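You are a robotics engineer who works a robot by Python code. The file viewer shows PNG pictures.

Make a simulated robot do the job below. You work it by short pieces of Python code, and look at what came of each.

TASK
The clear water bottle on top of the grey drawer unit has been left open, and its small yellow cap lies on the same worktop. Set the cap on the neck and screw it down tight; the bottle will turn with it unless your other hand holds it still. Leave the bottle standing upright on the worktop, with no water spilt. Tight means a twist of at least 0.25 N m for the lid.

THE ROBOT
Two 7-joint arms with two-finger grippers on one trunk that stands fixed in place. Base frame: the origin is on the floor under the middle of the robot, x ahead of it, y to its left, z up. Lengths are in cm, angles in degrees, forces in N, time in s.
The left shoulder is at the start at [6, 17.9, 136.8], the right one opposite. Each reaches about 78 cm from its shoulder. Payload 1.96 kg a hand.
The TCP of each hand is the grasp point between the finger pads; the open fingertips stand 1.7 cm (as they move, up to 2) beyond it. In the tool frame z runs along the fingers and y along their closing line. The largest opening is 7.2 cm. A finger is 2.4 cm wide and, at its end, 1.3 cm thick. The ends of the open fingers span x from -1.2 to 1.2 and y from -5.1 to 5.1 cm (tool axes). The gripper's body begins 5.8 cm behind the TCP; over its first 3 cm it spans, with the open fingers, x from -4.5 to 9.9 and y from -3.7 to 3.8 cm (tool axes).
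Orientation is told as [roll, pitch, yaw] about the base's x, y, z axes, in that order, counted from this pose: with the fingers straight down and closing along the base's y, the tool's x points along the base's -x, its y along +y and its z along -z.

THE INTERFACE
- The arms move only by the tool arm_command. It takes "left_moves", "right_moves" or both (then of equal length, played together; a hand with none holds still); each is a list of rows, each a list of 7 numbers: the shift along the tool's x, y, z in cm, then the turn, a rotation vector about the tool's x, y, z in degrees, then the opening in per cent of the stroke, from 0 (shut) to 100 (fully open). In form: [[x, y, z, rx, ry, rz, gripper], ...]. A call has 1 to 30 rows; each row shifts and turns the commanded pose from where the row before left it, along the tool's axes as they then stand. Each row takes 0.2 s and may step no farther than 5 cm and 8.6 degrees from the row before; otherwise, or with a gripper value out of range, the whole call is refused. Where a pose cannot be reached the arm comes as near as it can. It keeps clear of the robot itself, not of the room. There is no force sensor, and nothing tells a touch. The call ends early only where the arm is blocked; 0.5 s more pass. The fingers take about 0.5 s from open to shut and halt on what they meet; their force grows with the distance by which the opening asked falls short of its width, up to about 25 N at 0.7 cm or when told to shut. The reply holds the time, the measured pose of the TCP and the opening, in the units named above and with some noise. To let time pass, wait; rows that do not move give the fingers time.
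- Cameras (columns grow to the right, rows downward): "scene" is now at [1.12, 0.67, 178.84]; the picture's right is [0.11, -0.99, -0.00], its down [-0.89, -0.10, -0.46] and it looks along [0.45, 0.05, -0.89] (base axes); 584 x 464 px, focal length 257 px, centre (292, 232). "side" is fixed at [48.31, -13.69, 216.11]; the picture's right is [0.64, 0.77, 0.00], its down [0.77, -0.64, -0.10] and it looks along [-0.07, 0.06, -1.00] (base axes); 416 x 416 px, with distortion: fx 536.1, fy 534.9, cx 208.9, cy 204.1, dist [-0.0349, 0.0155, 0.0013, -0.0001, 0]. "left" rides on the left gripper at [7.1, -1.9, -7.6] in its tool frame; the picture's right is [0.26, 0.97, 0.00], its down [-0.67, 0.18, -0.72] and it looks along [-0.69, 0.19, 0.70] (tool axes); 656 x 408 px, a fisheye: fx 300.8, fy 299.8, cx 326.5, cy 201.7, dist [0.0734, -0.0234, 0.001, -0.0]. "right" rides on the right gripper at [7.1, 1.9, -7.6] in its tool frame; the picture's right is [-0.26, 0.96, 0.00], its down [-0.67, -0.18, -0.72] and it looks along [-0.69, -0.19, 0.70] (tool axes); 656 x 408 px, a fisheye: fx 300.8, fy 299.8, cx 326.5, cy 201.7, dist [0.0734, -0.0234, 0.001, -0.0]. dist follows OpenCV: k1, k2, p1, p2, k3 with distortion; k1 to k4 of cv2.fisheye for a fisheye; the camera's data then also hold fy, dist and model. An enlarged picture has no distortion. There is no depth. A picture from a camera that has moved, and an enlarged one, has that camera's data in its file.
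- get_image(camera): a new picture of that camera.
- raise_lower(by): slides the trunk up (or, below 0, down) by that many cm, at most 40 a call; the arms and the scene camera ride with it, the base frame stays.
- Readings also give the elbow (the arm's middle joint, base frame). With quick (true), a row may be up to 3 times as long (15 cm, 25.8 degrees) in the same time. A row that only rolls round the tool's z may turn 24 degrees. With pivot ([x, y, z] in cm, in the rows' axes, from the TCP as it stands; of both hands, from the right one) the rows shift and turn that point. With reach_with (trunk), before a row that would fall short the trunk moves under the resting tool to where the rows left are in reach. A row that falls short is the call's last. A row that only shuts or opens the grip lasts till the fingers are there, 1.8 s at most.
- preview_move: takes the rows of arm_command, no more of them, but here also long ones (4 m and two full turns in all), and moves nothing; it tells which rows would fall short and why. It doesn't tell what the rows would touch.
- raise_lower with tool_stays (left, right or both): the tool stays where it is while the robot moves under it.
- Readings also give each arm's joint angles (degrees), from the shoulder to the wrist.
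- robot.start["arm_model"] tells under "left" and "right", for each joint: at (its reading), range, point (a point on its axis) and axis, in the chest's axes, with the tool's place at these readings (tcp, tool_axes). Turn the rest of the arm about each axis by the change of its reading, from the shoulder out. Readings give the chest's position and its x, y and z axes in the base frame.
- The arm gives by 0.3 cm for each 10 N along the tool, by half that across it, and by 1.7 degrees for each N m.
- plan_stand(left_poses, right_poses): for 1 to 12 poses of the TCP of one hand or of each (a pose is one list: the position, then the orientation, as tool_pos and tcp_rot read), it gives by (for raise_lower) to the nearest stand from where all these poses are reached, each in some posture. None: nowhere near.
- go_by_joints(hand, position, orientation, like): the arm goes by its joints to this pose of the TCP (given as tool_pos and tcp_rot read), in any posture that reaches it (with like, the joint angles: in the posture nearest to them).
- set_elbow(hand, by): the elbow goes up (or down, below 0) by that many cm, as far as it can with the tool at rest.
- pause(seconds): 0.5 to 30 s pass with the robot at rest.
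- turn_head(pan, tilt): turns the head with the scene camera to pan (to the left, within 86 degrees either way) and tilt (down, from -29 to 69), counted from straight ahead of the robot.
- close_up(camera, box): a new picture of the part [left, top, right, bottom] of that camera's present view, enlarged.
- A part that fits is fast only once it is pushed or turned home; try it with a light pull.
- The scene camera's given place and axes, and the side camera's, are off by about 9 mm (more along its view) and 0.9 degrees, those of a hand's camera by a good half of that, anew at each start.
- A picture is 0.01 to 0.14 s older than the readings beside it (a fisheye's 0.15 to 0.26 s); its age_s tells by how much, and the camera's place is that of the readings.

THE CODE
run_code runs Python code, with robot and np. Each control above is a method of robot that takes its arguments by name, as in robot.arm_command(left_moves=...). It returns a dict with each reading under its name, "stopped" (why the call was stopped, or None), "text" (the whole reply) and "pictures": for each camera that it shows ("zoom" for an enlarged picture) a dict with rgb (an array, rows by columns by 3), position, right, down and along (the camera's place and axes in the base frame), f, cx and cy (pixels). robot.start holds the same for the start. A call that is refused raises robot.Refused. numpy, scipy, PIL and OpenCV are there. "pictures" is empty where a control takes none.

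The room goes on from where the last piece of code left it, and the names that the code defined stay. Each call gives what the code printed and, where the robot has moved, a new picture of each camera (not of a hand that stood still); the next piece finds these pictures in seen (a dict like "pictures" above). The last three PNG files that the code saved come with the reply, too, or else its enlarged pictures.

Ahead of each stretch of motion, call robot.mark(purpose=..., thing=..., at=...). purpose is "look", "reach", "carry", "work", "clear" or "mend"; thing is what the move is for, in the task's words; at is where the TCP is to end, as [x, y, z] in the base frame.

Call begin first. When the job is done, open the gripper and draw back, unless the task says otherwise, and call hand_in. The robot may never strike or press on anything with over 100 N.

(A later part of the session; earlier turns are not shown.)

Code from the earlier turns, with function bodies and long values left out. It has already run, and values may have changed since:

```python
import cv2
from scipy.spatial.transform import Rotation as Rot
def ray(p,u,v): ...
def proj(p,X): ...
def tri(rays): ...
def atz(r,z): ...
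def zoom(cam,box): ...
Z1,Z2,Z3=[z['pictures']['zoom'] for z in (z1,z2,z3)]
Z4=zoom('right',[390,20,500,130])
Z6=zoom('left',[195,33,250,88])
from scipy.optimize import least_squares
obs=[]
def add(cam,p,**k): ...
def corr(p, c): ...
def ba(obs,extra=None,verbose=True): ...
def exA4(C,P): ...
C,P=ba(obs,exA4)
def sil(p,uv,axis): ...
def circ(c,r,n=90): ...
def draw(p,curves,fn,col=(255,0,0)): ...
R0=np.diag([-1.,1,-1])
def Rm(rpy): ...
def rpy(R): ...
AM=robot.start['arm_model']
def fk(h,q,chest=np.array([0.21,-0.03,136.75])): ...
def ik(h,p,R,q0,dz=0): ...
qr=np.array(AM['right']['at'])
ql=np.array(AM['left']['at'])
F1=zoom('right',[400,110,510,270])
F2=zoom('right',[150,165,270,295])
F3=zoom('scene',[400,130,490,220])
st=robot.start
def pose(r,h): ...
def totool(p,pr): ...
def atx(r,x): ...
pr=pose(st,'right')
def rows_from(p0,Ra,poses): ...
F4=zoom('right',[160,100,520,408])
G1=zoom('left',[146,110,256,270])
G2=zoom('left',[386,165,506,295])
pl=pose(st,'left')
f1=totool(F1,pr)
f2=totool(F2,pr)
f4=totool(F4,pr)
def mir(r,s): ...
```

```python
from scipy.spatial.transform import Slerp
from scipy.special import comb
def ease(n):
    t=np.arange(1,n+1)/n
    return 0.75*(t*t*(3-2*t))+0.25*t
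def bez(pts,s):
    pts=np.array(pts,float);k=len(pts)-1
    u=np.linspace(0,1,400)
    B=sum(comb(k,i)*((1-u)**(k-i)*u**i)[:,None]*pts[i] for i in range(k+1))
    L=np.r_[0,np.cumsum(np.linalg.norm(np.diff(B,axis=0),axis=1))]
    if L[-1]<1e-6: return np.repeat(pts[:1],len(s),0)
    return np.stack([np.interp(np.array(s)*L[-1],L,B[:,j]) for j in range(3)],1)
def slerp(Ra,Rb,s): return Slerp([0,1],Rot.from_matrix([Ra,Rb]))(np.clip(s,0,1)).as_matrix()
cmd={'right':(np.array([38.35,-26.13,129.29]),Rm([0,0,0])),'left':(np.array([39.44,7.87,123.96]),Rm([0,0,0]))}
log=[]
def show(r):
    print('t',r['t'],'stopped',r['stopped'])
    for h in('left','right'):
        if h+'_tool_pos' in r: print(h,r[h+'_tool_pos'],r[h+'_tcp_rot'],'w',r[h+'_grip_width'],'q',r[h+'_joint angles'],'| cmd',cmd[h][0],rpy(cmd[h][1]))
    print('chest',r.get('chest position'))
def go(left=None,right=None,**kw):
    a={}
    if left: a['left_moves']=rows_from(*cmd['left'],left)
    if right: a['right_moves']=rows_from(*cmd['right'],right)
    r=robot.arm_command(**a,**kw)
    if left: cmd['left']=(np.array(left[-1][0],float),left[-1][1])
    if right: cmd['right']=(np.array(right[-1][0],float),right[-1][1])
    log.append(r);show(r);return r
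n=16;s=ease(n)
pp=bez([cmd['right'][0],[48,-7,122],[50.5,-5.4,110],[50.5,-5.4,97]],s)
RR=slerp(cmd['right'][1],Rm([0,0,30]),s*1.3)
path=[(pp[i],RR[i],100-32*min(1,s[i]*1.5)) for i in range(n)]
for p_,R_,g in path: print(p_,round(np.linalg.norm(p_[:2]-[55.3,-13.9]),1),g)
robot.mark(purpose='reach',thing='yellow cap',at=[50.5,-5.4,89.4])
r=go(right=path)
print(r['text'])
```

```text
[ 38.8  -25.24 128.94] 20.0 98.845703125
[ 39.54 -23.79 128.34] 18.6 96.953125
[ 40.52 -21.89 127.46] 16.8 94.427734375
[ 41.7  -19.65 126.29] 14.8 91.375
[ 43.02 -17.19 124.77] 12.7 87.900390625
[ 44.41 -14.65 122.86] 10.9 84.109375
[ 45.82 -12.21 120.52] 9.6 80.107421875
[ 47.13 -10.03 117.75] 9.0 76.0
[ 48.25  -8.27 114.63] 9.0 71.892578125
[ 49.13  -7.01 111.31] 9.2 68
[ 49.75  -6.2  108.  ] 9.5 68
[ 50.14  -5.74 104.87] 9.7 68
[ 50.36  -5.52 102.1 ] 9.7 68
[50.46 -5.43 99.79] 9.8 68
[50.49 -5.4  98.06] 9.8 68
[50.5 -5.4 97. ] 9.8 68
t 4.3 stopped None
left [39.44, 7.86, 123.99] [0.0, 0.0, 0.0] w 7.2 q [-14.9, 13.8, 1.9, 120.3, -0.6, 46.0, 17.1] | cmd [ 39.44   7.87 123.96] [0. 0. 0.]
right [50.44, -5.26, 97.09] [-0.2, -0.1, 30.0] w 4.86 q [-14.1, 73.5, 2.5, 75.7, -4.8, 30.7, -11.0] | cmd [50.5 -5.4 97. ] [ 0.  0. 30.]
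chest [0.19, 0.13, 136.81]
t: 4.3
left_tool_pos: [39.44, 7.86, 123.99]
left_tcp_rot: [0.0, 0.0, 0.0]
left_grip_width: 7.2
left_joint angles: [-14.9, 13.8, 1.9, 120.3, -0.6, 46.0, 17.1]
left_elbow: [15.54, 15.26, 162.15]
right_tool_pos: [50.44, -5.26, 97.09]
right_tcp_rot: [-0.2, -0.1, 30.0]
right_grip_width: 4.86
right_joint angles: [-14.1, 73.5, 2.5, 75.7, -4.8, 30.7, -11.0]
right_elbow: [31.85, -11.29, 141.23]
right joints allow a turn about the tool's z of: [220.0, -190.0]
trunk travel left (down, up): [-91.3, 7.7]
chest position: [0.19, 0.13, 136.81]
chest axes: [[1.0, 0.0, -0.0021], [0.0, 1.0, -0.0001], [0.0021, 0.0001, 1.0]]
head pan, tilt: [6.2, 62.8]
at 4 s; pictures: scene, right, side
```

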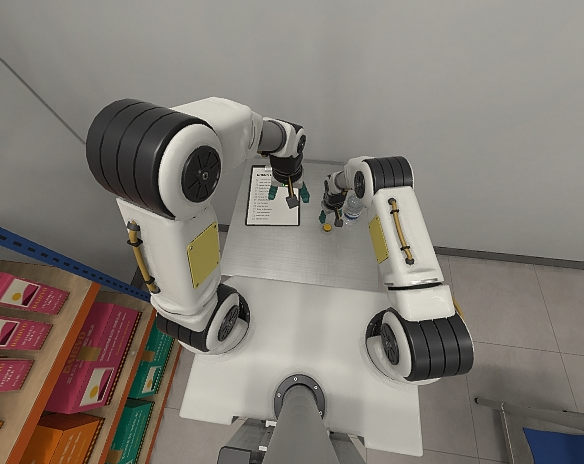

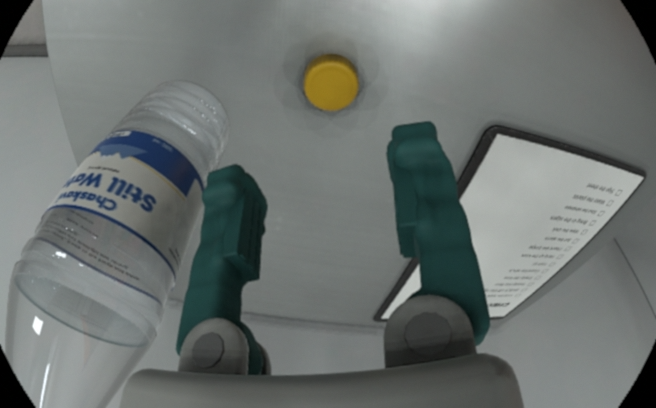

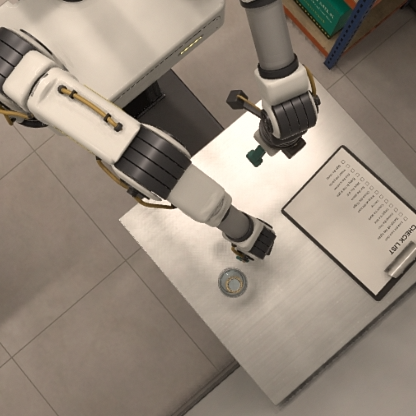

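```python
r1=r
H1=zoom('right',[281,35,381,135])
H2=zoom('right',[460,110,656,300])
H3=zoom('left',[130,20,270,160])
```

```text
at 4 s; pictures: 029_zoom.png, 030_zoom.png, 031_zoom.png
```

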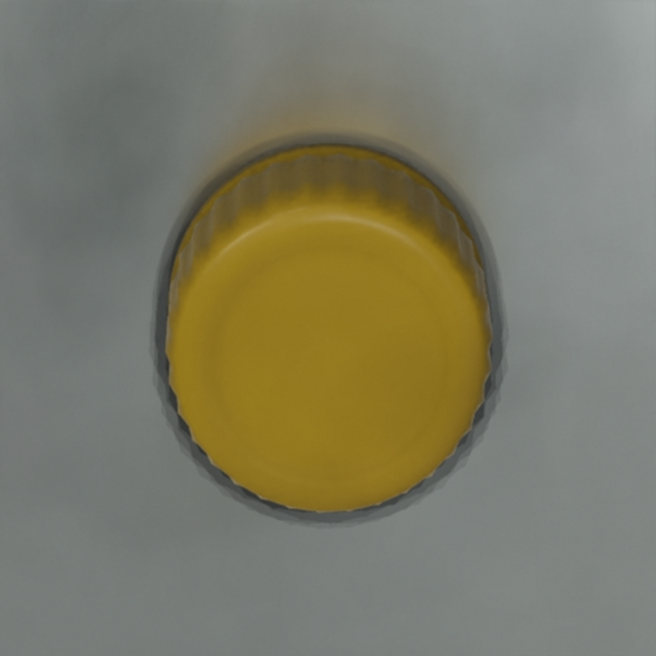

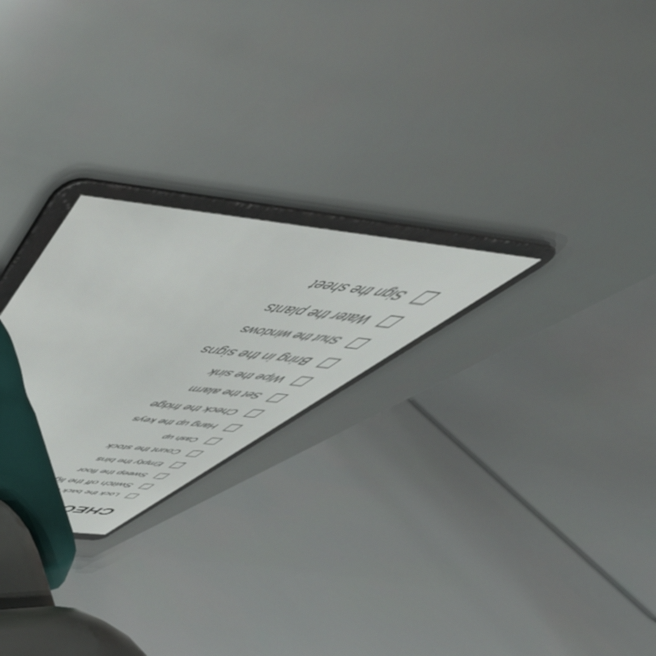

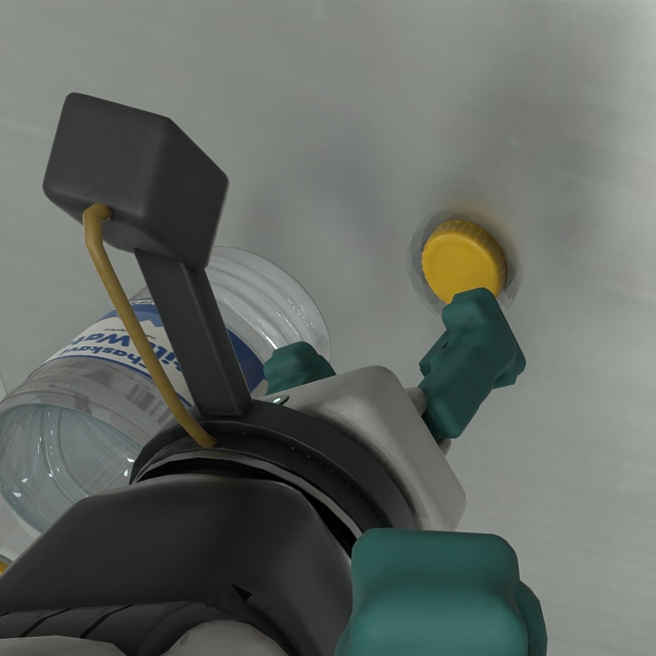

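```python
add('right',H1,cap=(329,361))
add('right',H2,P1=(79.5,195.5),P2=(541,259.5),P3=(103,534.5),B1=(425.5,298),B2=(131.5,495.5))
def exF(C,P):
    r=exA4(C,P)
    f1=totool(corr(F1,C['right']),pr);f2=totool(corr(F2,C['right']),pr)
    g1=totool(corr(G1,C['left']),pl);g2=totool(corr(G2,C['left']),pl)
    # pad's rear corners: (+x,-x) on each finger, both hands are the same gripper
    groups=[[mir(ray(f1,165,452),[1,1,1]),mir(ray(f1,172,578),[-1,1,1]),mir(ray(f2,413,437),[1,-1,1]),mir(ray(f2,522,548),[-1,-1,1]),
             mir(ray(g1,519,459),[1,-1,1]),mir(ray(g1,511,573),[-1,-1,1]),mir(ray(g2,200,417),[1,1,1]),mir(ray(g2,104,520),[-1,1,1])],
            [mir(ray(f1,388,72),[1,1,1]),mir(ray(f2,208,112),[1,-1,1]),mir(ray(g1,303,99),[1,-1,1]),mir(ray(g2,398,107),[1,1,1])]]
    for gr,sg in zip(groups,(0.05,0.08)):
        X,_=tri(gr)
        for o,d in gr: r+=list(np.cross(X-o,d)/sg)
    exF.X=[tri(g) for g in groups]
    return r
C,P=ba(obs,exF)
print(exF.X)
print(totool(corr(F1,C['right']),pr)['position'],totool(corr(G1,C['left']),pl)['position'])
draw(corr(H1,C['right']),[circ(P['cap']-[0,0,.1],1.53,40),circ(P['cap']-[0,0,1.25],1.53,40)],'a.png')
```

```text
cost 39.533964973856314 90
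left [-0.15 -0.2  -0.42 -0.38  0.54  0.2 ] [0.04 0.19 0.25 0.08 0.11 0.12]
right [ 0.1  -0.07  0.31  0.69 -0.27 -0.  ] [0.03 0.19 0.25 0.1  0.12 0.11]
side [ 0.01 -0.24  0.    0.36 -0.42  0.55] [0.44 0.49 0.51 0.22 0.21 0.23]
scene [-0.59 -0.07 -1.45 -0.26 -1.38 -0.52] [0.44 0.41 0.41 0.23 0.24 0.21]
B1 [50.71 25.54 87.97] [0.17 0.12 0.26]
B2 [70.74 27.71 87.97] [0.19 0.14 0.26]
P1 [50.21  6.87 87.95] [0.16 0.08 0.26]
P2 [47.87 27.72 87.96] [0.16 0.11 0.26]
P3 [77.38 30.93 87.97] [0.21 0.16 0.26]
P4 [79.63 10.12 87.96] [0.19 0.13 0.26]
cap [50.08 -5.03 88.69] [0.2  0.07 0.31]
neck [ 54.87 -13.62 108.81] [0.22 0.13 0.3 ]
[(array([ 0.74,  2.82, -2.63]), [0.03, 0.02, 0.02, 0.02, 0.01, 0.04, 0.01, 0.02]), (array([1.26, 5.29, 0.54]), [0.04, 0.01, 0.04, 0.06])]
[ 6.73  2.04 -7.45] [ 7.31 -2.31 -7.8 ]
at 4 s; pictures: a.png
```

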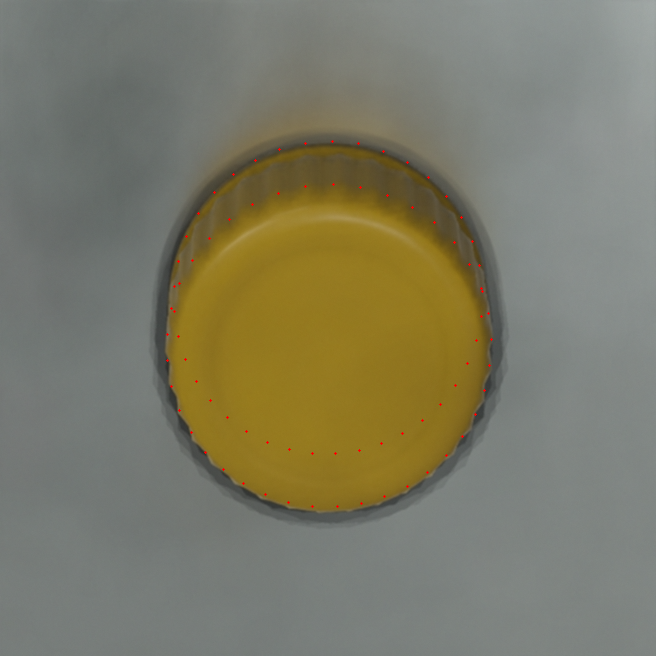

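```python
H4=zoom('scene',[310,195,355,240])
t_,R_=pose(r1,'right')
def T(pts,pr_): return np.atleast_2d(pts)@pr_[1].T+pr_[0]
pts=[[x,y,z] for x in(-1.2,0,1.2) for y in(2.45,) for z in(-1,0,1,2)]
draw(corr(H4,C['scene']),[T(pts,(t_,R_)),circ(P['cap'],1.5,30)],'a.png')
pts=[[x,y,z] for x in(-1.2,0,1.2) for y,z in((-4.9,0),(-5.1,.85),(-5.3,1.7))]
draw(corr(F3,C['scene']),[T(pts,pr)],'b.png')
H5=zoom('left',[205,65,255,115])
pts=[[x,y,z] for x in(-1.2,0,1.2) for y in(3.75,) for z in(-1,0,1,2)]
draw(corr(H5,C['left']),[T(pts,(t_,R_))],'c.png')
```

```text
at 4 s; pictures: a.png, b.png, c.png
```

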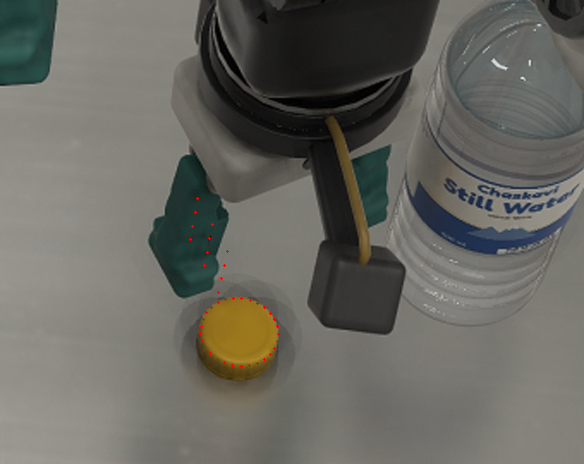

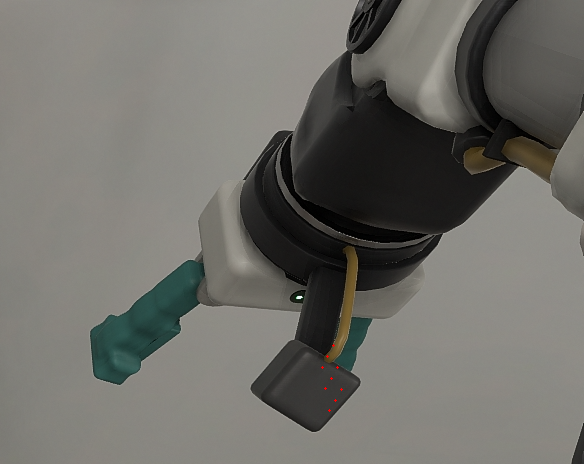

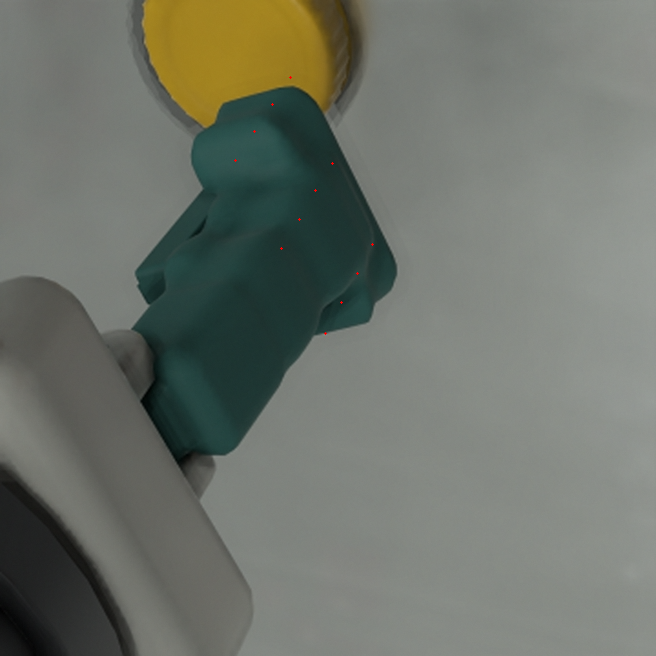

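```python
H6=zoom('right',[370,110,470,270])
H7=zoom('right',[185,155,285,290])
pr1=pose(r1,'right')
ra=[ray(totool(corr(H5,C['left']),pr1),297,88),ray(totool(corr(H4,C['scene']),pr1),183,296),ray(totool(corr(seen['right'],C['right']),pr1),434,123)]
print(tri(ra),tri(ra[:2]),tri([ra[0],ra[2]]),tri(ra[1:]))
print(tri([ray(totool(corr(H5,C['left']),pr1),297,88),mir(ray(totool(corr(H5,C['left']),pr1),397,272),[-1,1,1])]))
```

```text
(array([1.27, 4.07, 1.08]), [0.07, 0.07, 0.02]) (array([1.18, 3.97, 1.36]), [0.06, 0.06]) (array([1.24, 4.11, 1.14]), [0.03, 0.03]) (array([1.34, 4.05, 0.94]), [0.0, 0.0])
(array([1.32, 4.28, 0.92]), [0.06, 0.06])
at 4 s; pictures: 034_zoom.png, 035_zoom.png
```

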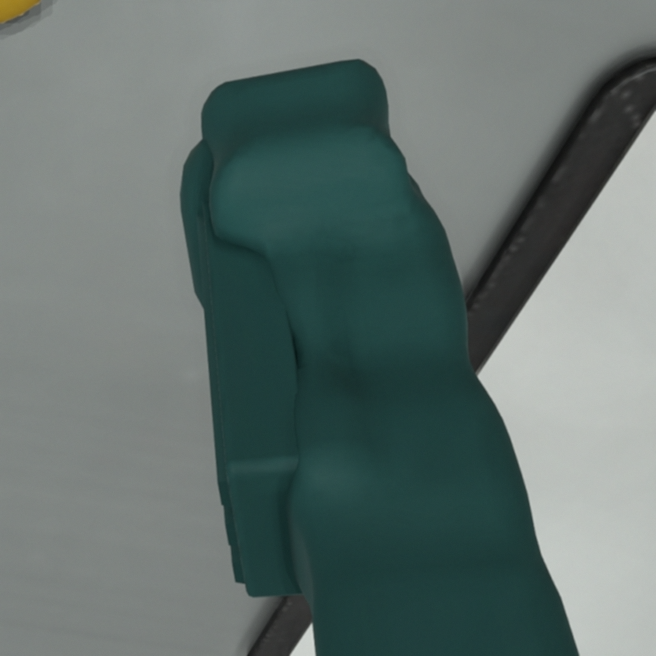

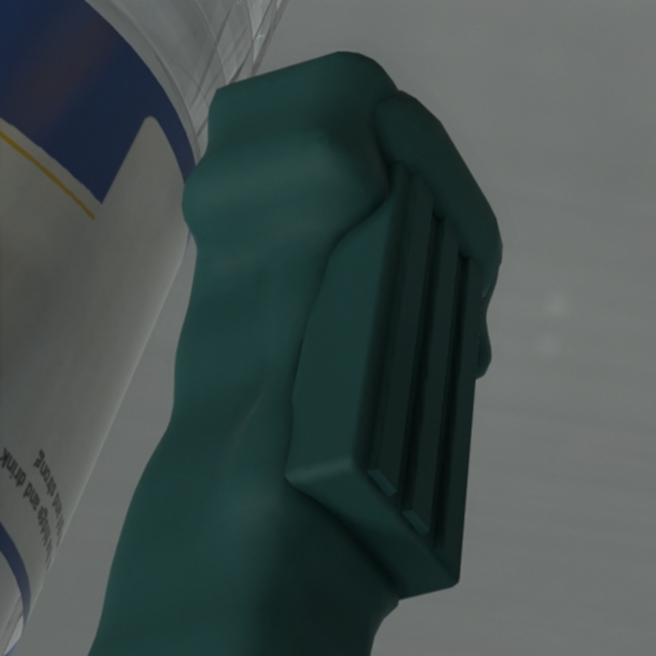

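```python
n=7;s=ease(n)
pp=bez([cmd['right'][0],[50.14,-5.17,95],[50.14,-5.17,93],[50.14,-5.17,89.45]],s)
r=go(right=[(pp[i],Rm([0,0,30]),68-8*s[i]) for i in range(n)])
r2=r
I1=zoom('right',[215,90,435,290])
I2=zoom('scene',[308,205,353,250])
```

```text
t 6.9 stopped None
left [39.44, 7.87, 123.99] [0.0, 0.0, 0.0] w 7.2 q [-14.9, 13.8, 1.9, 120.3, -0.6, 46.0, 17.1] | cmd [ 39.44   7.87 123.96] [0. 0. 0.]
right [50.22, -5.15, 89.58] [0.1, 0.3, 30.1] w 4.35 q [-14.7, 89.1, 2.4, 60.8, -4.9, 30.4, -10.9] | cmd [50.14 -5.17 89.45] [ 0.  0. 30.]
chest [0.19, 0.13, 136.81]
at 7 s; pictures: scene, right, side, 037_zoom.png, 038_zoom.png
```

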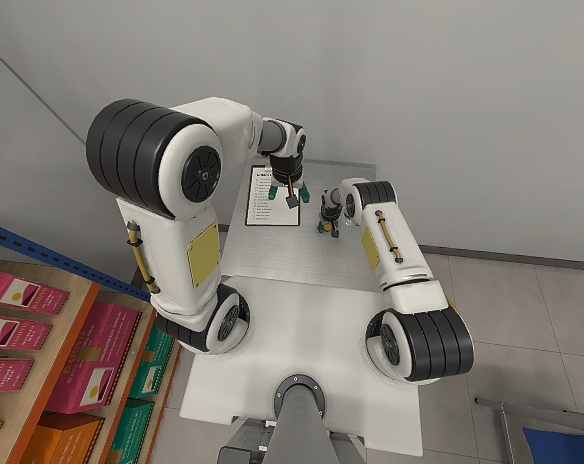

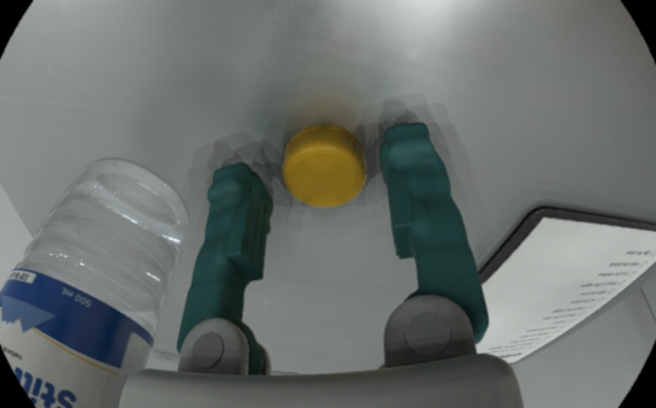

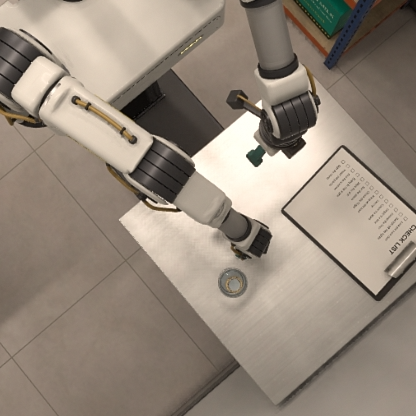

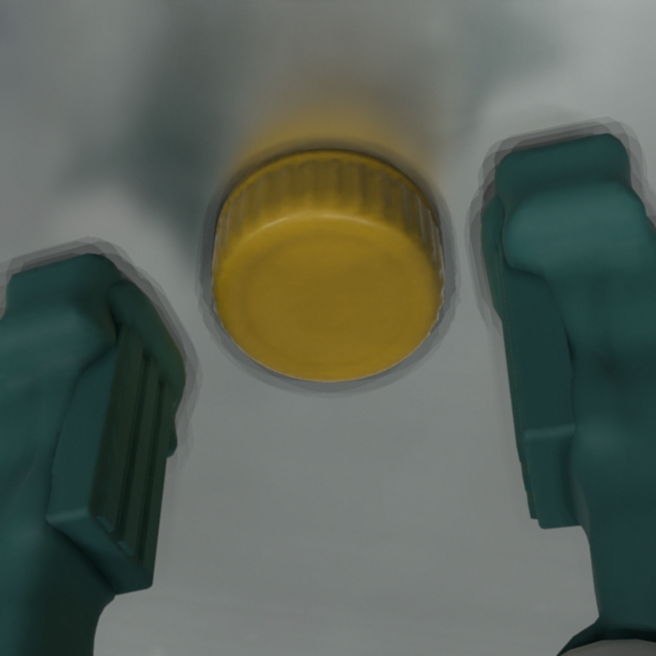

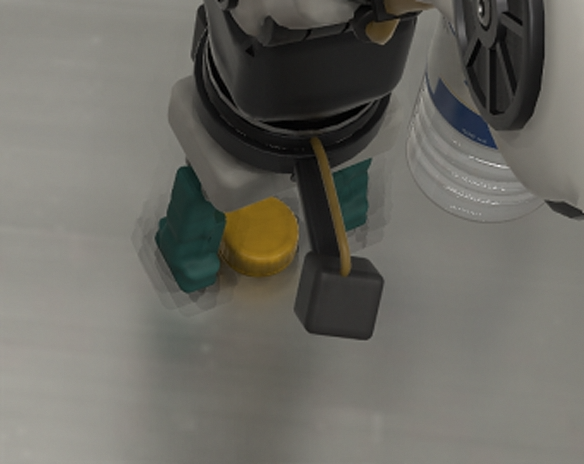

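```python
def ymask(p,smin=120):
    hsv=cv2.cvtColor(np.ascontiguousarray(p['rgb']).astype(np.uint8),cv2.COLOR_RGB2HSV)
    return ((hsv[...,0]>12)&(hsv[...,0]<35)&(hsv[...,1]>smin)&(hsv[...,2]>45)).astype(np.uint8)
def ycontour(p,smin=120):
    m=cv2.morphologyEx(ymask(p,smin),cv2.MORPH_OPEN,np.ones((3,3),np.uint8))
    c=max(cv2.findContours(m,cv2.RETR_EXTERNAL,cv2.CHAIN_APPROX_NONE)[0],key=cv2.contourArea)
    return c[:,0,:].astype(float)
def capmodel(top,Rr,Hh,axis=(0,0,-1),rr=0.15):
    ax=np.array(axis,float);ax/=np.linalg.norm(ax);e1=np.cross(ax,[0,1,0]);e1/=np.linalg.norm(e1);e2=np.cross(ax,e1)
    a=np.linspace(0,2*np.pi,120,endpoint=False);cs=np.cos(a)[:,None]*e1+np.sin(a)[:,None]*e2
    return np.vstack([top+ax*h+cs*r_ for h,r_ in((0,Rr-rr),(rr*.3,Rr-rr*.3),(rr,Rr),(Hh,Rr))])
def support(uv,ang): return (uv@np.stack([np.cos(ang),np.sin(ang)])).max(0)
ang=np.linspace(0,2*np.pi,48,endpoint=False)
# outline points read off the pictures plus colour mask
cH=ycontour(H1,150);cI=ycontour(I1,150)
def f(x):
    M=capmodel(x[:3],x[3],x[4])
    return np.r_[support(proj(corr(H1,C['right']),M),ang)-support(cH,ang),support(proj(corr(I1,C['right']),M),ang)-support(cI,ang)]
s_=least_squares(f,np.r_[P['cap'],1.53,1.22],loss='soft_l1');print(s_.x,np.std(s_.fun))
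pr2=pose(r2,'right')
def f(x):
    M=capmodel(x[:3],1.53,x[3],axis=(0,0,1))
    return support(proj(totool(corr(I1,C['right']),pr2),M),ang)-support(cI,ang)
s2=least_squares(f,[0,0,.9,1.2],loss='soft_l1');print('tool frame',s2.x,np.std(s2.fun))
print('tool',pr2[1].T@(s_.x[:3]-pr2[0]))
im=I1['rgb'].copy()
for u,v in cI: im[int(v),int(u)]=(0,0,255)
q=dict(corr(I1,C['right']));q['rgb']=im
draw(q,[capmodel(s_.x[:3],*s_.x[3:])[240::3]],'a.png')
```

```text
[50.34 -4.95 88.38  1.51  1.45] 7.567321032715518
tool frame [-0.14  0.15  1.11  1.41] 1.0195099446014662
tool [-0.22  0.11  1.2 ]
at 7 s; pictures: a.png
```

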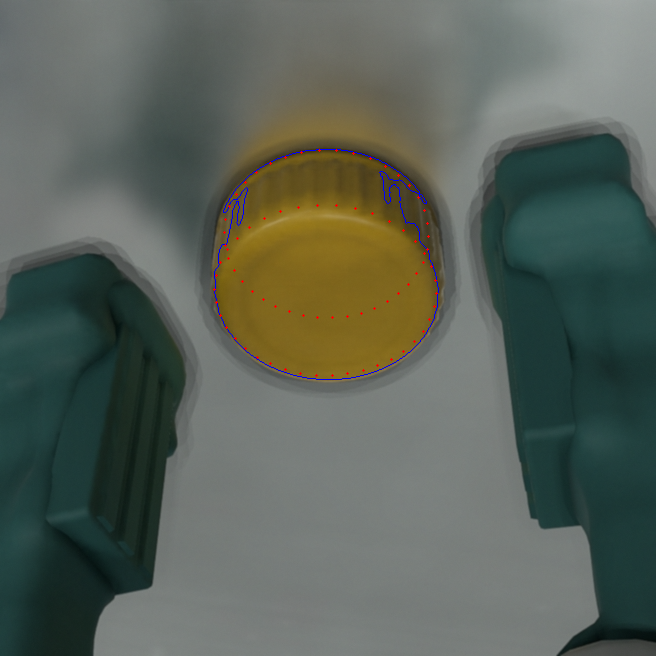

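```python
from scipy.ndimage import map_coordinates,gaussian_filter
def yel(p):
    a=p['rgb'].astype(float);return gaussian_filter((a[...,0]+a[...,1])/2-a[...,2],0.8)
def edges(p,M,win=12,n=60):
    Y=yel(p);uv=proj(p,M).astype(np.float32)
    h=cv2.convexHull(uv)[:,0,:].astype(float);h=np.vstack([h,h[:1]])
    L=np.r_[0,np.cumsum(np.linalg.norm(np.diff(h,axis=0),axis=1))];ss=np.linspace(0,L[-1],n,endpoint=False)
    at=lambda s:np.stack([np.interp(s%L[-1],L,h[:,j]) for j in(0,1)],1)
    pts=at(ss);tg=at(ss+4)-at(ss-4);nr=np.stack([tg[:,1],-tg[:,0]],1);nr/=np.linalg.norm(nr,axis=1)[:,None]
    if ((pts-pts.mean(0))*nr).sum()<0:nr=-nr
    t=np.arange(-win,win,.25);E=[]
    for a,b in zip(pts,nr):
        pr_=map_coordinates(Y,[a[1]+t*b[1],a[0]+t*b[0]],order=1)
        E.append(a+b*t[np.argmin(np.gradient(pr_))])
    return np.array(E),nr
def resid(p,M,E,nr): return (proj(p,M)@nr.T).max(0)-(E*nr).sum(1)
views=[corr(H1,C['right']),corr(I1,C['right'])]
x=np.r_[50.25,-5.0,88.5,1.53,1.3]
for it in range(3):
    EE=[edges(v,capmodel(x[:3],x[3],x[4]),win=14 if it==0 else 8) for v in views]
    def f(y): return np.r_[np.concatenate([resid(v,capmodel(y[:3]+(y[5:8] if i==0 else 0),y[3],y[4]),*e) for i,(v,e) in enumerate(zip(views,EE))]),y[5:8]/0.03]
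    s_=least_squares(f,np.r_[x,0,0,0],loss='soft_l1');x=s_.x[:5];print(s_.x,np.std(s_.fun),pr2[1].T@(x[:3]-pr2[0]))
v=totool(corr(I1,C['right']),pr2)
for Rr in(1.5,1.55,1.6):
    s2=least_squares(lambda y:resid(v,capmodel(y[:3],Rr,y[3],axis=(0,0,1)),*EE[1]),[0,0,1,1.3],loss='soft_l1');print(Rr,s2.x,np.std(s2.fun))
for nm,p_,cam in(('Z6',Z6,'left'),('Z4',Z4,'right'),('Z2',Z2,'side')):
    v=corr(p_,C[cam]);y=np.r_[P['cap'][:2],1.53]
    for it in range(2):
        e=edges(v,capmodel(np.r_[y[:2],88.6],y[2],1.3),win=8)
        y=least_squares(lambda y:resid(v,capmodel(np.r_[y[:2],88.6],y[2],1.3),*e),y,loss='soft_l1').x
    print(nm,y)
```

```text
[50.17 -4.96 88.54  1.56  1.24  0.01 -0.05  0.  ] 2.6508231319995743 [-0.06  0.19  1.04]
[50.14 -4.97 88.58  1.56  1.2   0.03 -0.04  0.  ] 1.694742533995899 [-0.02  0.2   1.  ]
[50.13 -4.97 88.59  1.56  1.2   0.03 -0.04 -0.  ] 1.6885122109404367 [-0.02  0.2   0.99]
1.5 [0.24 0.27 0.68 1.16] 1.6221392717095975
1.55 [0.01 0.21 0.95 1.19] 1.6291155420183872
1.6 [-0.21  0.14  1.22  1.23] 1.6357719666719652
Z6 [50.14 -5.09  1.53]
Z4 [50.14 -5.04  1.52]
Z2 [50.01 -5.01  1.49]
at 7 s; pictures: none, as the robot has not moved
```

```python
Rg=Rm([0,0,30]);p0=cmd['right'][0];p1=p0+Rg@np.array([0,0.18,0.42])
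r=go(right=[((p0+p1)/2,Rg,58),(p1,Rg,55),(p1,Rg,45),(p1,Rg,0),(p1,Rg,0)])
r3=r
J1=zoom('right',[215,90,435,290])
J2=zoom('scene',[308,205,353,250])
```

```text
t 8.7 stopped None
left [39.43, 7.87, 123.99] [0.0, 0.0, 0.0] w 7.2 q [-14.9, 13.8, 1.9, 120.3, -0.6, 46.0, 17.1] | cmd [ 39.44   7.87 123.96] [0. 0. 0.]
right [49.93, -4.95, 89.16] [-0.3, -0.1, 29.9] w 3.11 q [-15.1, 89.7, 2.3, 60.5, -4.9, 29.8, -10.6] | cmd [50.05 -5.01 89.03] [ 0.  0. 30.]
chest [0.19, 0.13, 136.81]
at 9 s; pictures: scene, right, side, 041_zoom.png, 042_zoom.png
```

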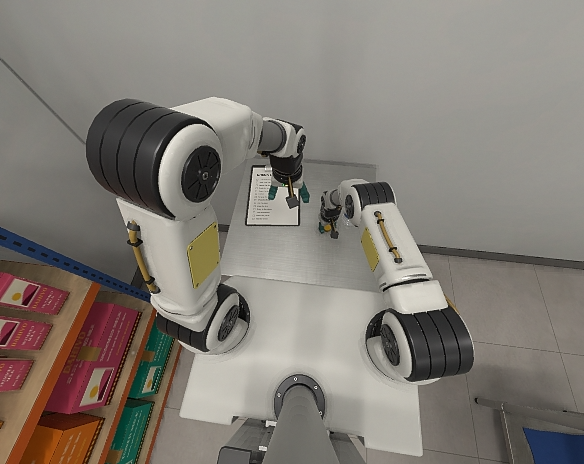

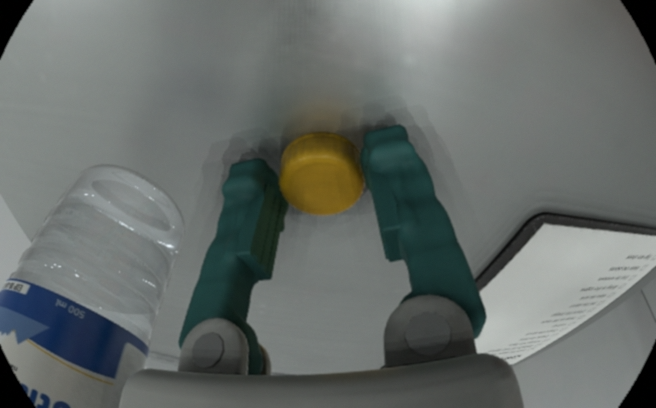

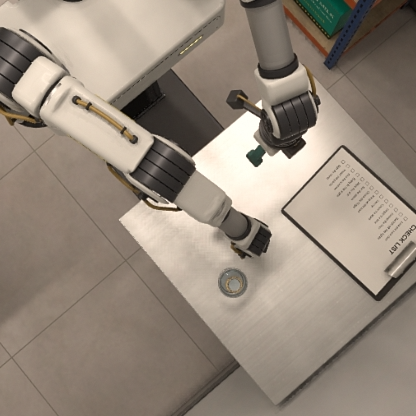

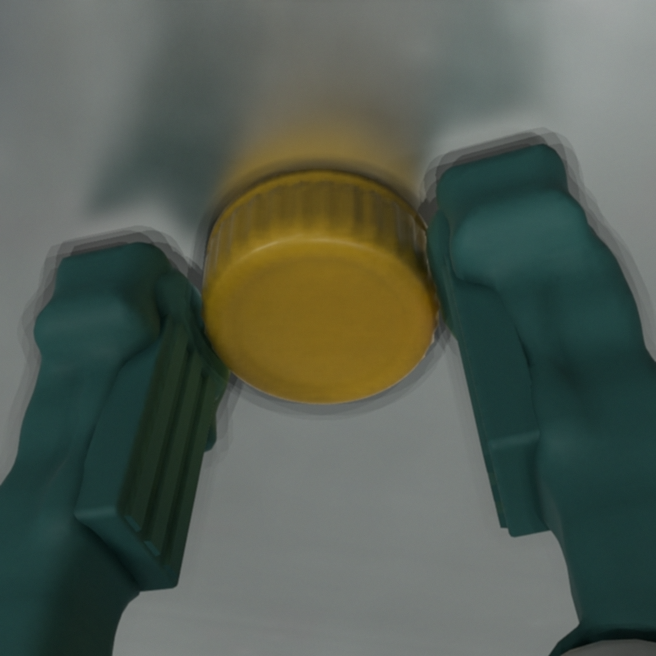

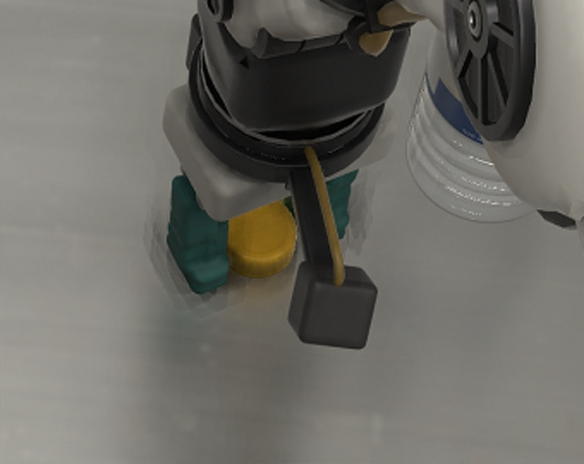

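```python
def trap(n,a,b,k=4):
    v=np.zeros(n)
    for i in range(a,b): v[i]=min(1,(i-a+1)/k,(b-i)/k)
    return np.cumsum(v)/v.sum()
B=np.array([54.9,-13.6])
HD=-38;RL=Rm([0,-75,HD]);dh=np.array([np.cos(np.radians(HD)),np.sin(np.radians(HD)),0])
n=28
sr=trap(n,0,24,4);sy=trap(n,7,28,4);sl=trap(n,4,28,5);slr=trap(n,2,24,5)
pR=bez([cmd['right'][0],[50,-5,108],[49,-5,118],[51,-8,117],[*B,116.5]],sr)
pathR=[(pR[i],Rm([0,0,30+130*sy[i]]),0) for i in range(n)]
pre=np.r_[B,98.3]-8*dh
pL=bez([cmd['left'][0],[41,7,110],pre-9*dh+[0,0,1.5],pre],sl)
RLs=slerp(cmd['left'][1],RL,slr)
pathL=[(pL[i],RLs[i],100) for i in range(n)]
def boxpts(x,y,z,k=5): return np.array(np.meshgrid(np.linspace(*x,k),np.linspace(*y,k),np.linspace(*z,k))).reshape(3,-1).T
def handpts(h,w):
    cy=1.9 if h=='right' else -1.9
    a=np.linspace(0,2*np.pi,12,endpoint=False)
    return np.vstack([boxpts((-1.5,1.5),(w-1.5,w),(-6,2)),boxpts((-1.5,1.5),(-w,-w+1.5),(-6,2)),boxpts((-4.5,4.5),(-4.5,4.5),(-9,-5.8)),boxpts((5,9.9),(cy-2.3,cy+2.3),(-10.5,-5.8))]+[np.c_[5.5*np.cos(a),5.5*np.sin(a),0*a+z] for z in(-11,-14,-17,-20,-23)])
from scipy.spatial.distance import cdist
def botd(X):
    z=X[:,2];rad=np.interp(z,[87,101,106.5,108.8],[3.25,3.25,1.7,1.5]);d=np.linalg.norm(X[:,:2]-B,axis=1)-rad
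    return np.where(z>108.8,np.hypot(np.maximum(d,0),z-108.8),d).min()
q_r=np.array(r3['right_joint angles']);q_l=np.array(r3['left_joint angles'])
for i in range(n):
    a=T(handpts('right',3.6),pathR[i][:2]);b=T(handpts('left',5.4),pathL[i][:2])
    q_r,e1,ew=ik('right',*pathR[i][:2],q_r);q_l,e2,ewl=ik('left',*pathL[i][:2],q_l)
    fr=np.linspace(*ew,10);fl=np.linspace(*ewl,10)
    print(i,pR[i],round(30+130*sy[i]),pL[i],'hands',cdist(a,b).min().round(1),'forearms',cdist(fr,fl).min().round(1),cdist(fr,b).min().round(1),'bottle',botd(a).round(1),botd(b).round(1),'low',b[:,2].min().round(1),q_r[5:].round(),q_l[4:].round())
print(robot.preview_move(left_moves=rows_from(*cmd['left'],pathL),right_moves=rows_from(*cmd['right'],pathR))['text'])
```

```text
0 [50.05 -5.01 89.44] 30 [ 39.44   7.87 123.96] hands 11.5 forearms 22.1 10.4 bottle 1.1 23.8 low 122.0 [ 31. -11.] [-1. 46. 17.]
1 [50.05 -5.01 90.27] 30 [ 39.44   7.87 123.96] hands 10.8 forearms 21.7 10.3 bottle 1.2 23.8 low 122.0 [ 30. -11.] [-1. 46. 17.]
2 [50.04 -5.01 91.51] 30 [ 39.44   7.87 123.96] hands 9.9 forearms 21.2 10.1 bottle 1.5 23.8 low 121.9 [ 30. -11.] [-1. 45. 17.]
3 [50.02 -5.01 93.16] 30 [ 39.44   7.87 123.96] hands 8.7 forearms 20.6 10.0 bottle 2.0 23.8 low 121.8 [ 30. -11.] [-1. 43. 16.]
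4 [50.   -5.02 94.81] 30 [ 39.48   7.85 123.62] hands 7.5 forearms 20.0 9.8 bottle 2.1 23.7 low 121.4 [ 30. -11.] [-0. 39. 15.]
5 [49.98 -5.02 96.47] 30 [ 39.55   7.79 122.95] hands 6.5 forearms 19.6 9.9 bottle 2.5 23.3 low 120.5 [ 30. -11.] [ 0. 33. 13.]
6 [49.96 -5.03 98.12] 30 [ 39.66   7.68 121.93] hands 6.0 forearms 19.3 9.9 bottle 2.9 22.7 low 119.3 [ 31. -11.] [ 1. 26. 10.]
7 [49.93 -5.05 99.77] 32 [ 39.81   7.47 120.59] hands 5.8 forearms 19.3 10.3 bottle 3.0 22.0 low 117.8 [ 32. -12.] [ 3. 18.  6.]
8 [ 49.91  -5.08 101.42] 35 [ 39.99   7.14 118.93] hands 5.6 forearms 19.6 10.4 bottle 3.0 21.0 low 116.1 [ 33. -15.] [4. 9. 3.]
9 [ 49.89  -5.13 103.07] 41 [ 40.17   6.72 117.29] hands 5.5 forearms 20.1 10.7 bottle 2.9 20.1 low 114.3 [ 34. -19.] [ 2. -1.  2.]
10 [ 49.87  -5.19 104.72] 48 [ 40.36   6.21 115.67] hands 5.0 forearms 21.0 11.4 bottle 3.2 19.2 low 112.6 [ 35. -25.] [ -0. -10.   1.]
11 [ 49.86  -5.27 106.37] 55 [ 40.56   5.62 114.08] hands 5.5 forearms 22.1 12.6 bottle 3.5 18.3 low 111.0 [ 36. -31.] [ -2. -19.   0.]
12 [ 49.87  -5.39 108.02] 62 [ 40.77   4.95 112.53] hands 5.3 forearms 23.5 14.0 bottle 4.0 17.5 low 109.4 [ 38. -37.] [ -4. -28.  -1.]
13 [ 49.9   -5.56 109.67] 70 [ 41.     4.21 111.01] hands 5.8 forearms 24.8 15.8 bottle 4.2 16.7 low 107.9 [ 39. -44.] [ -6. -37.  -3.]
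14 [ 49.98  -5.8  111.3 ] 77 [ 41.25   3.39 109.54] hands 5.4 forearms 25.6 18.1 bottle 4.3 16.0 low 106.4 [ 41. -50.] [ -7. -45.  -4.]
15 [ 50.12  -6.16 112.9 ] 84 [ 41.54   2.5  108.11] hands 5.7 forearms 26.1 20.7 bottle 4.7 15.3 low 104.2 [ 43. -57.] [ -9. -52.  -6.]
16 [ 50.4   -6.71 114.43] 91 [ 41.87   1.55 106.73] hands 7.3 forearms 26.6 23.4 bottle 5.4 14.6 low 102.0 [ 45. -65.] [-11. -59.  -7.]
17 [ 50.9   -7.6  115.72] 99 [ 42.25   0.54 105.41] hands 9.4 forearms 27.1 26.1 bottle 6.1 13.7 low 100.0 [ 47. -73.] [-14. -64.  -9.]
18 [ 51.67  -8.84 116.47] 106 [ 42.68  -0.53 104.16] hands 11.4 forearms 28.0 28.6 bottle 6.2 12.7 low 98.0 [ 49. -81.] [-16. -69. -10.]
19 [ 52.56 -10.2  116.71] 113 [ 43.19  -1.65 102.97] hands 13.0 forearms 28.8 30.6 bottle 6.1 11.5 low 96.1 [ 51. -90.] [-18. -73. -11.]
20 [ 53.49 -11.57 116.68] 120 [ 43.78  -2.81 101.88] hands 14.3 forearms 29.8 32.2 bottle 5.9 10.3 low 94.5 [ 52. -98.] [-19. -76. -12.]
21 [ 54.19 -12.59 116.6 ] 128 [ 44.47  -4.   100.88] hands 15.2 forearms 30.4 33.2 bottle 5.8 9.0 low 93.2 [  53. -106.] [-20. -77. -12.]
22 [ 54.66 -13.26 116.53] 135 [45.29 -5.22 99.99] hands 15.8 forearms 30.9 33.8 bottle 5.8 7.6 low 92.0 [  54. -114.] [-20. -76. -12.]
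23 [ 54.9 -13.6 116.5] 142 [46.24 -6.42 99.25] hands 16.1 forearms 31.1 34.0 bottle 5.7 6.4 low 91.2 [  55. -121.] [-20. -75. -12.]
24 [ 54.9 -13.6 116.5] 149 [47.11 -7.36 98.78] hands 15.9 forearms 31.0 33.9 bottle 5.7 5.3 low 90.7 [  55. -127.] [-20. -73. -12.]
25 [ 54.9 -13.6 116.5] 155 [47.83 -8.03 98.51] hands 15.1 forearms 30.9 33.7 bottle 5.7 4.5 low 90.4 [  55. -132.] [-19. -71. -12.]
26 [ 54.9 -13.6 116.5] 158 [48.33 -8.47 98.36] hands 14.6 forearms 30.9 33.6 bottle 5.7 3.9 low 90.3 [  55. -136.] [-19. -70. -11.]
27 [ 54.9 -13.6 116.5] 160 [48.6  -8.67 98.3 ] hands 14.3 forearms 30.9 33.5 bottle 5.7 3.6 low 90.2 [  55. -138.] [-19. -69. -11.]
every row is in reach
at 9 s; pictures: scene, side
```

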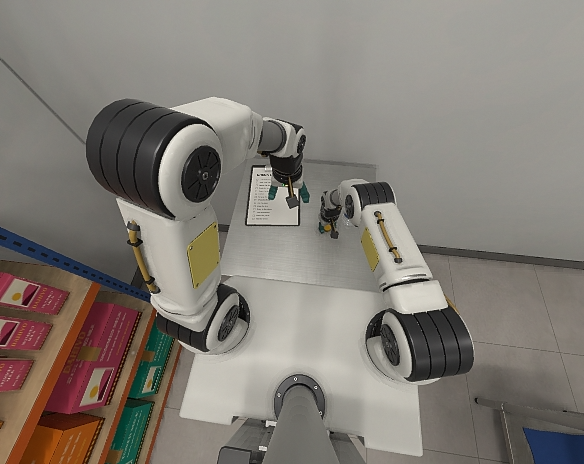

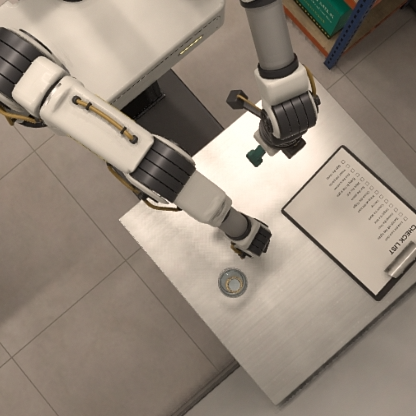

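```python
pR=bez([cmd['right'][0],[50,-5,108],[49,-5,117.5],[51,-8,116.3],[*B,115.8]],sr)
pathR=[(pR[i],Rm([0,0,30+130*sy[i]]),0) for i in range(n)]
pL=bez([cmd['left'][0],[40,9,110],pre-9*dh+[0,0,1.5],pre],sl)
pathL=[(pL[i],RLs[i],100) for i in range(n)]
robot.mark(purpose='carry',thing='yellow cap to the bottle neck, left hand to the bottle',at=[54.9,-13.6,110.0])
r4=go(left=pathL,right=pathR)
print(r4['text'])
```

```text
t 15.4 stopped None
left [48.42, -8.72, 98.34] [0.0, -74.8, -38.1] w 7.2 q [-8.3, 90.5, 18.6, 90.6, -23.7, -67.4, -18.1] | cmd [48.6  -8.67 98.3 ] [  0. -75. -38.]
right [54.86, -13.43, 115.9] [0.1, -0.1, 160.0] w 3.11 q [15.4, 52.6, 30.6, 81.3, -30.0, 54.3, -137.0] | cmd [ 54.9 -13.6 115.8] [  0.   0. 160.]
chest [0.38, -0.21, 136.62]
t: 15.4
left_tool_pos: [48.42, -8.72, 98.34]
left_tcp_rot: [0.0, -74.8, -38.1]
left_grip_width: 7.2
left_joint angles: [-8.3, 90.5, 18.6, 90.6, -23.7, -67.4, -18.1]
left_elbow: [32.59, 13.08, 133.58]
right_tool_pos: [54.86, -13.43, 115.9]
right_tcp_rot: [0.1, -0.1, 160.0]
right_grip_width: 3.11
right_joint angles: [15.4, 52.6, 30.6, 81.3, -30.0, 54.3, -137.0]
right_elbow: [28.68, -22.45, 150.67]
left joints allow a turn about the tool's z of: [190.0, -140.0]
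right joints allow a turn about the tool's z of: [340.0, -30.0]
trunk travel left (down, up): [-91.3, 7.7]
chest position: [0.38, -0.21, 136.62]
chest axes: [[1.0, 0.0, -0.0026], [0.0, 1.0, 0.0005], [0.0026, -0.0005, 1.0]]
head pan, tilt: [6.2, 62.8]
at 15 s; pictures: scene, right, left, side
```

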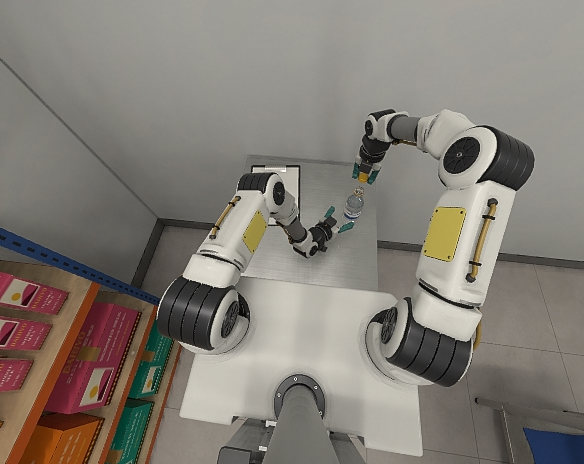

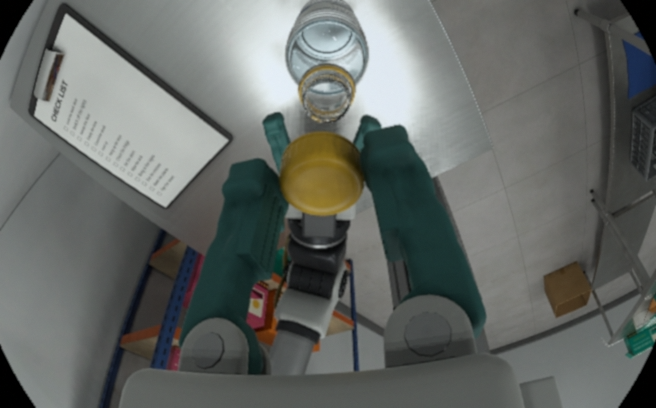

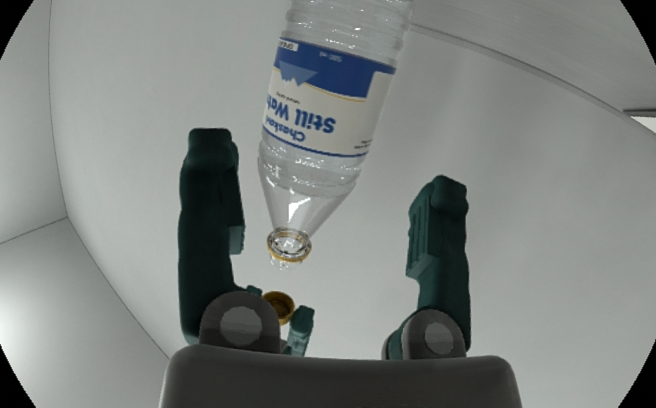

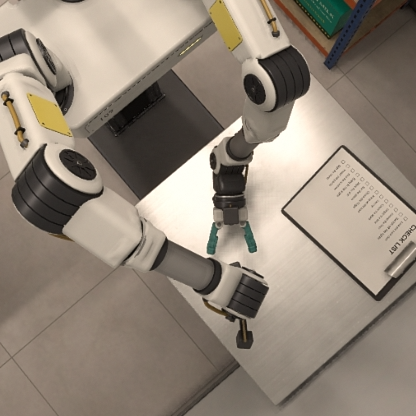

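```python
K1=zoom('right',[275,45,379,149])
K2=zoom('right',[20,0,245,215])
K3=zoom('left',[220,20,420,280])
```

```text
at 15 s; pictures: 048_zoom.png, 049_zoom.png, 050_zoom.png
```

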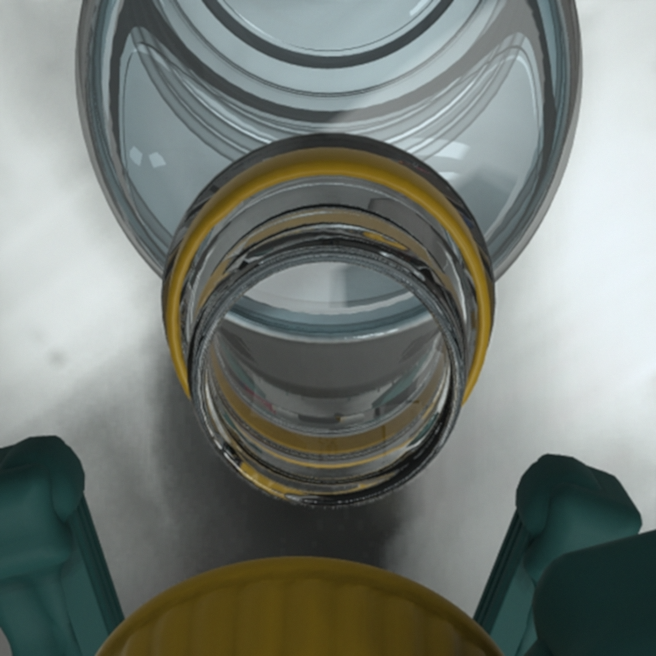

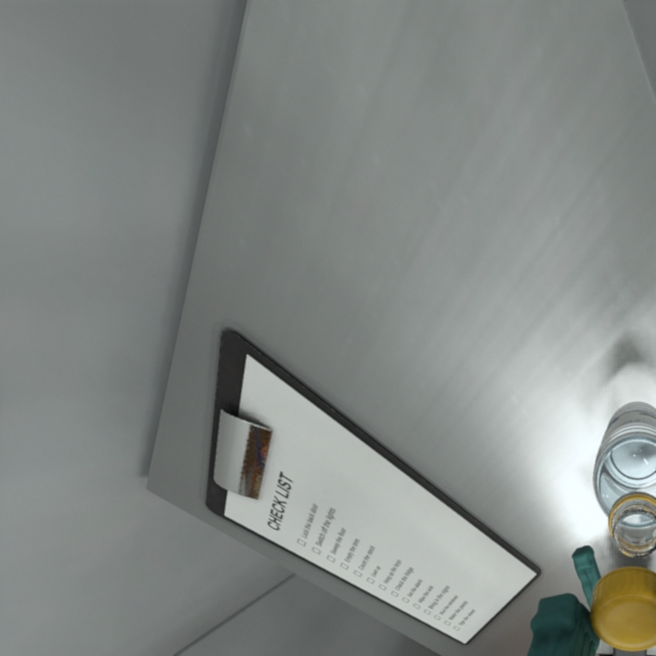

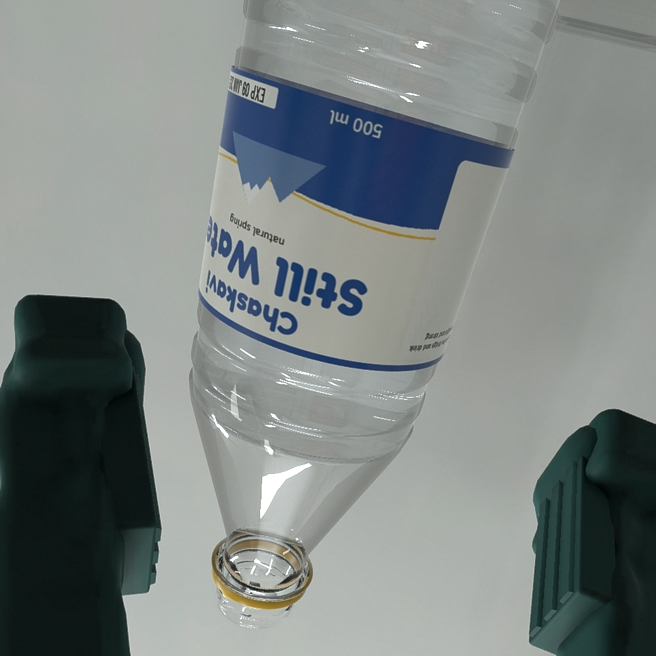

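```python
K4=zoom('right',[215,90,435,290])
K5=zoom('scene',[338,160,386,208])
K6=zoom('left',[245,215,335,335])
```

```text
at 15 s; pictures: 051_zoom.png, 052_zoom.png, 053_zoom.png
```

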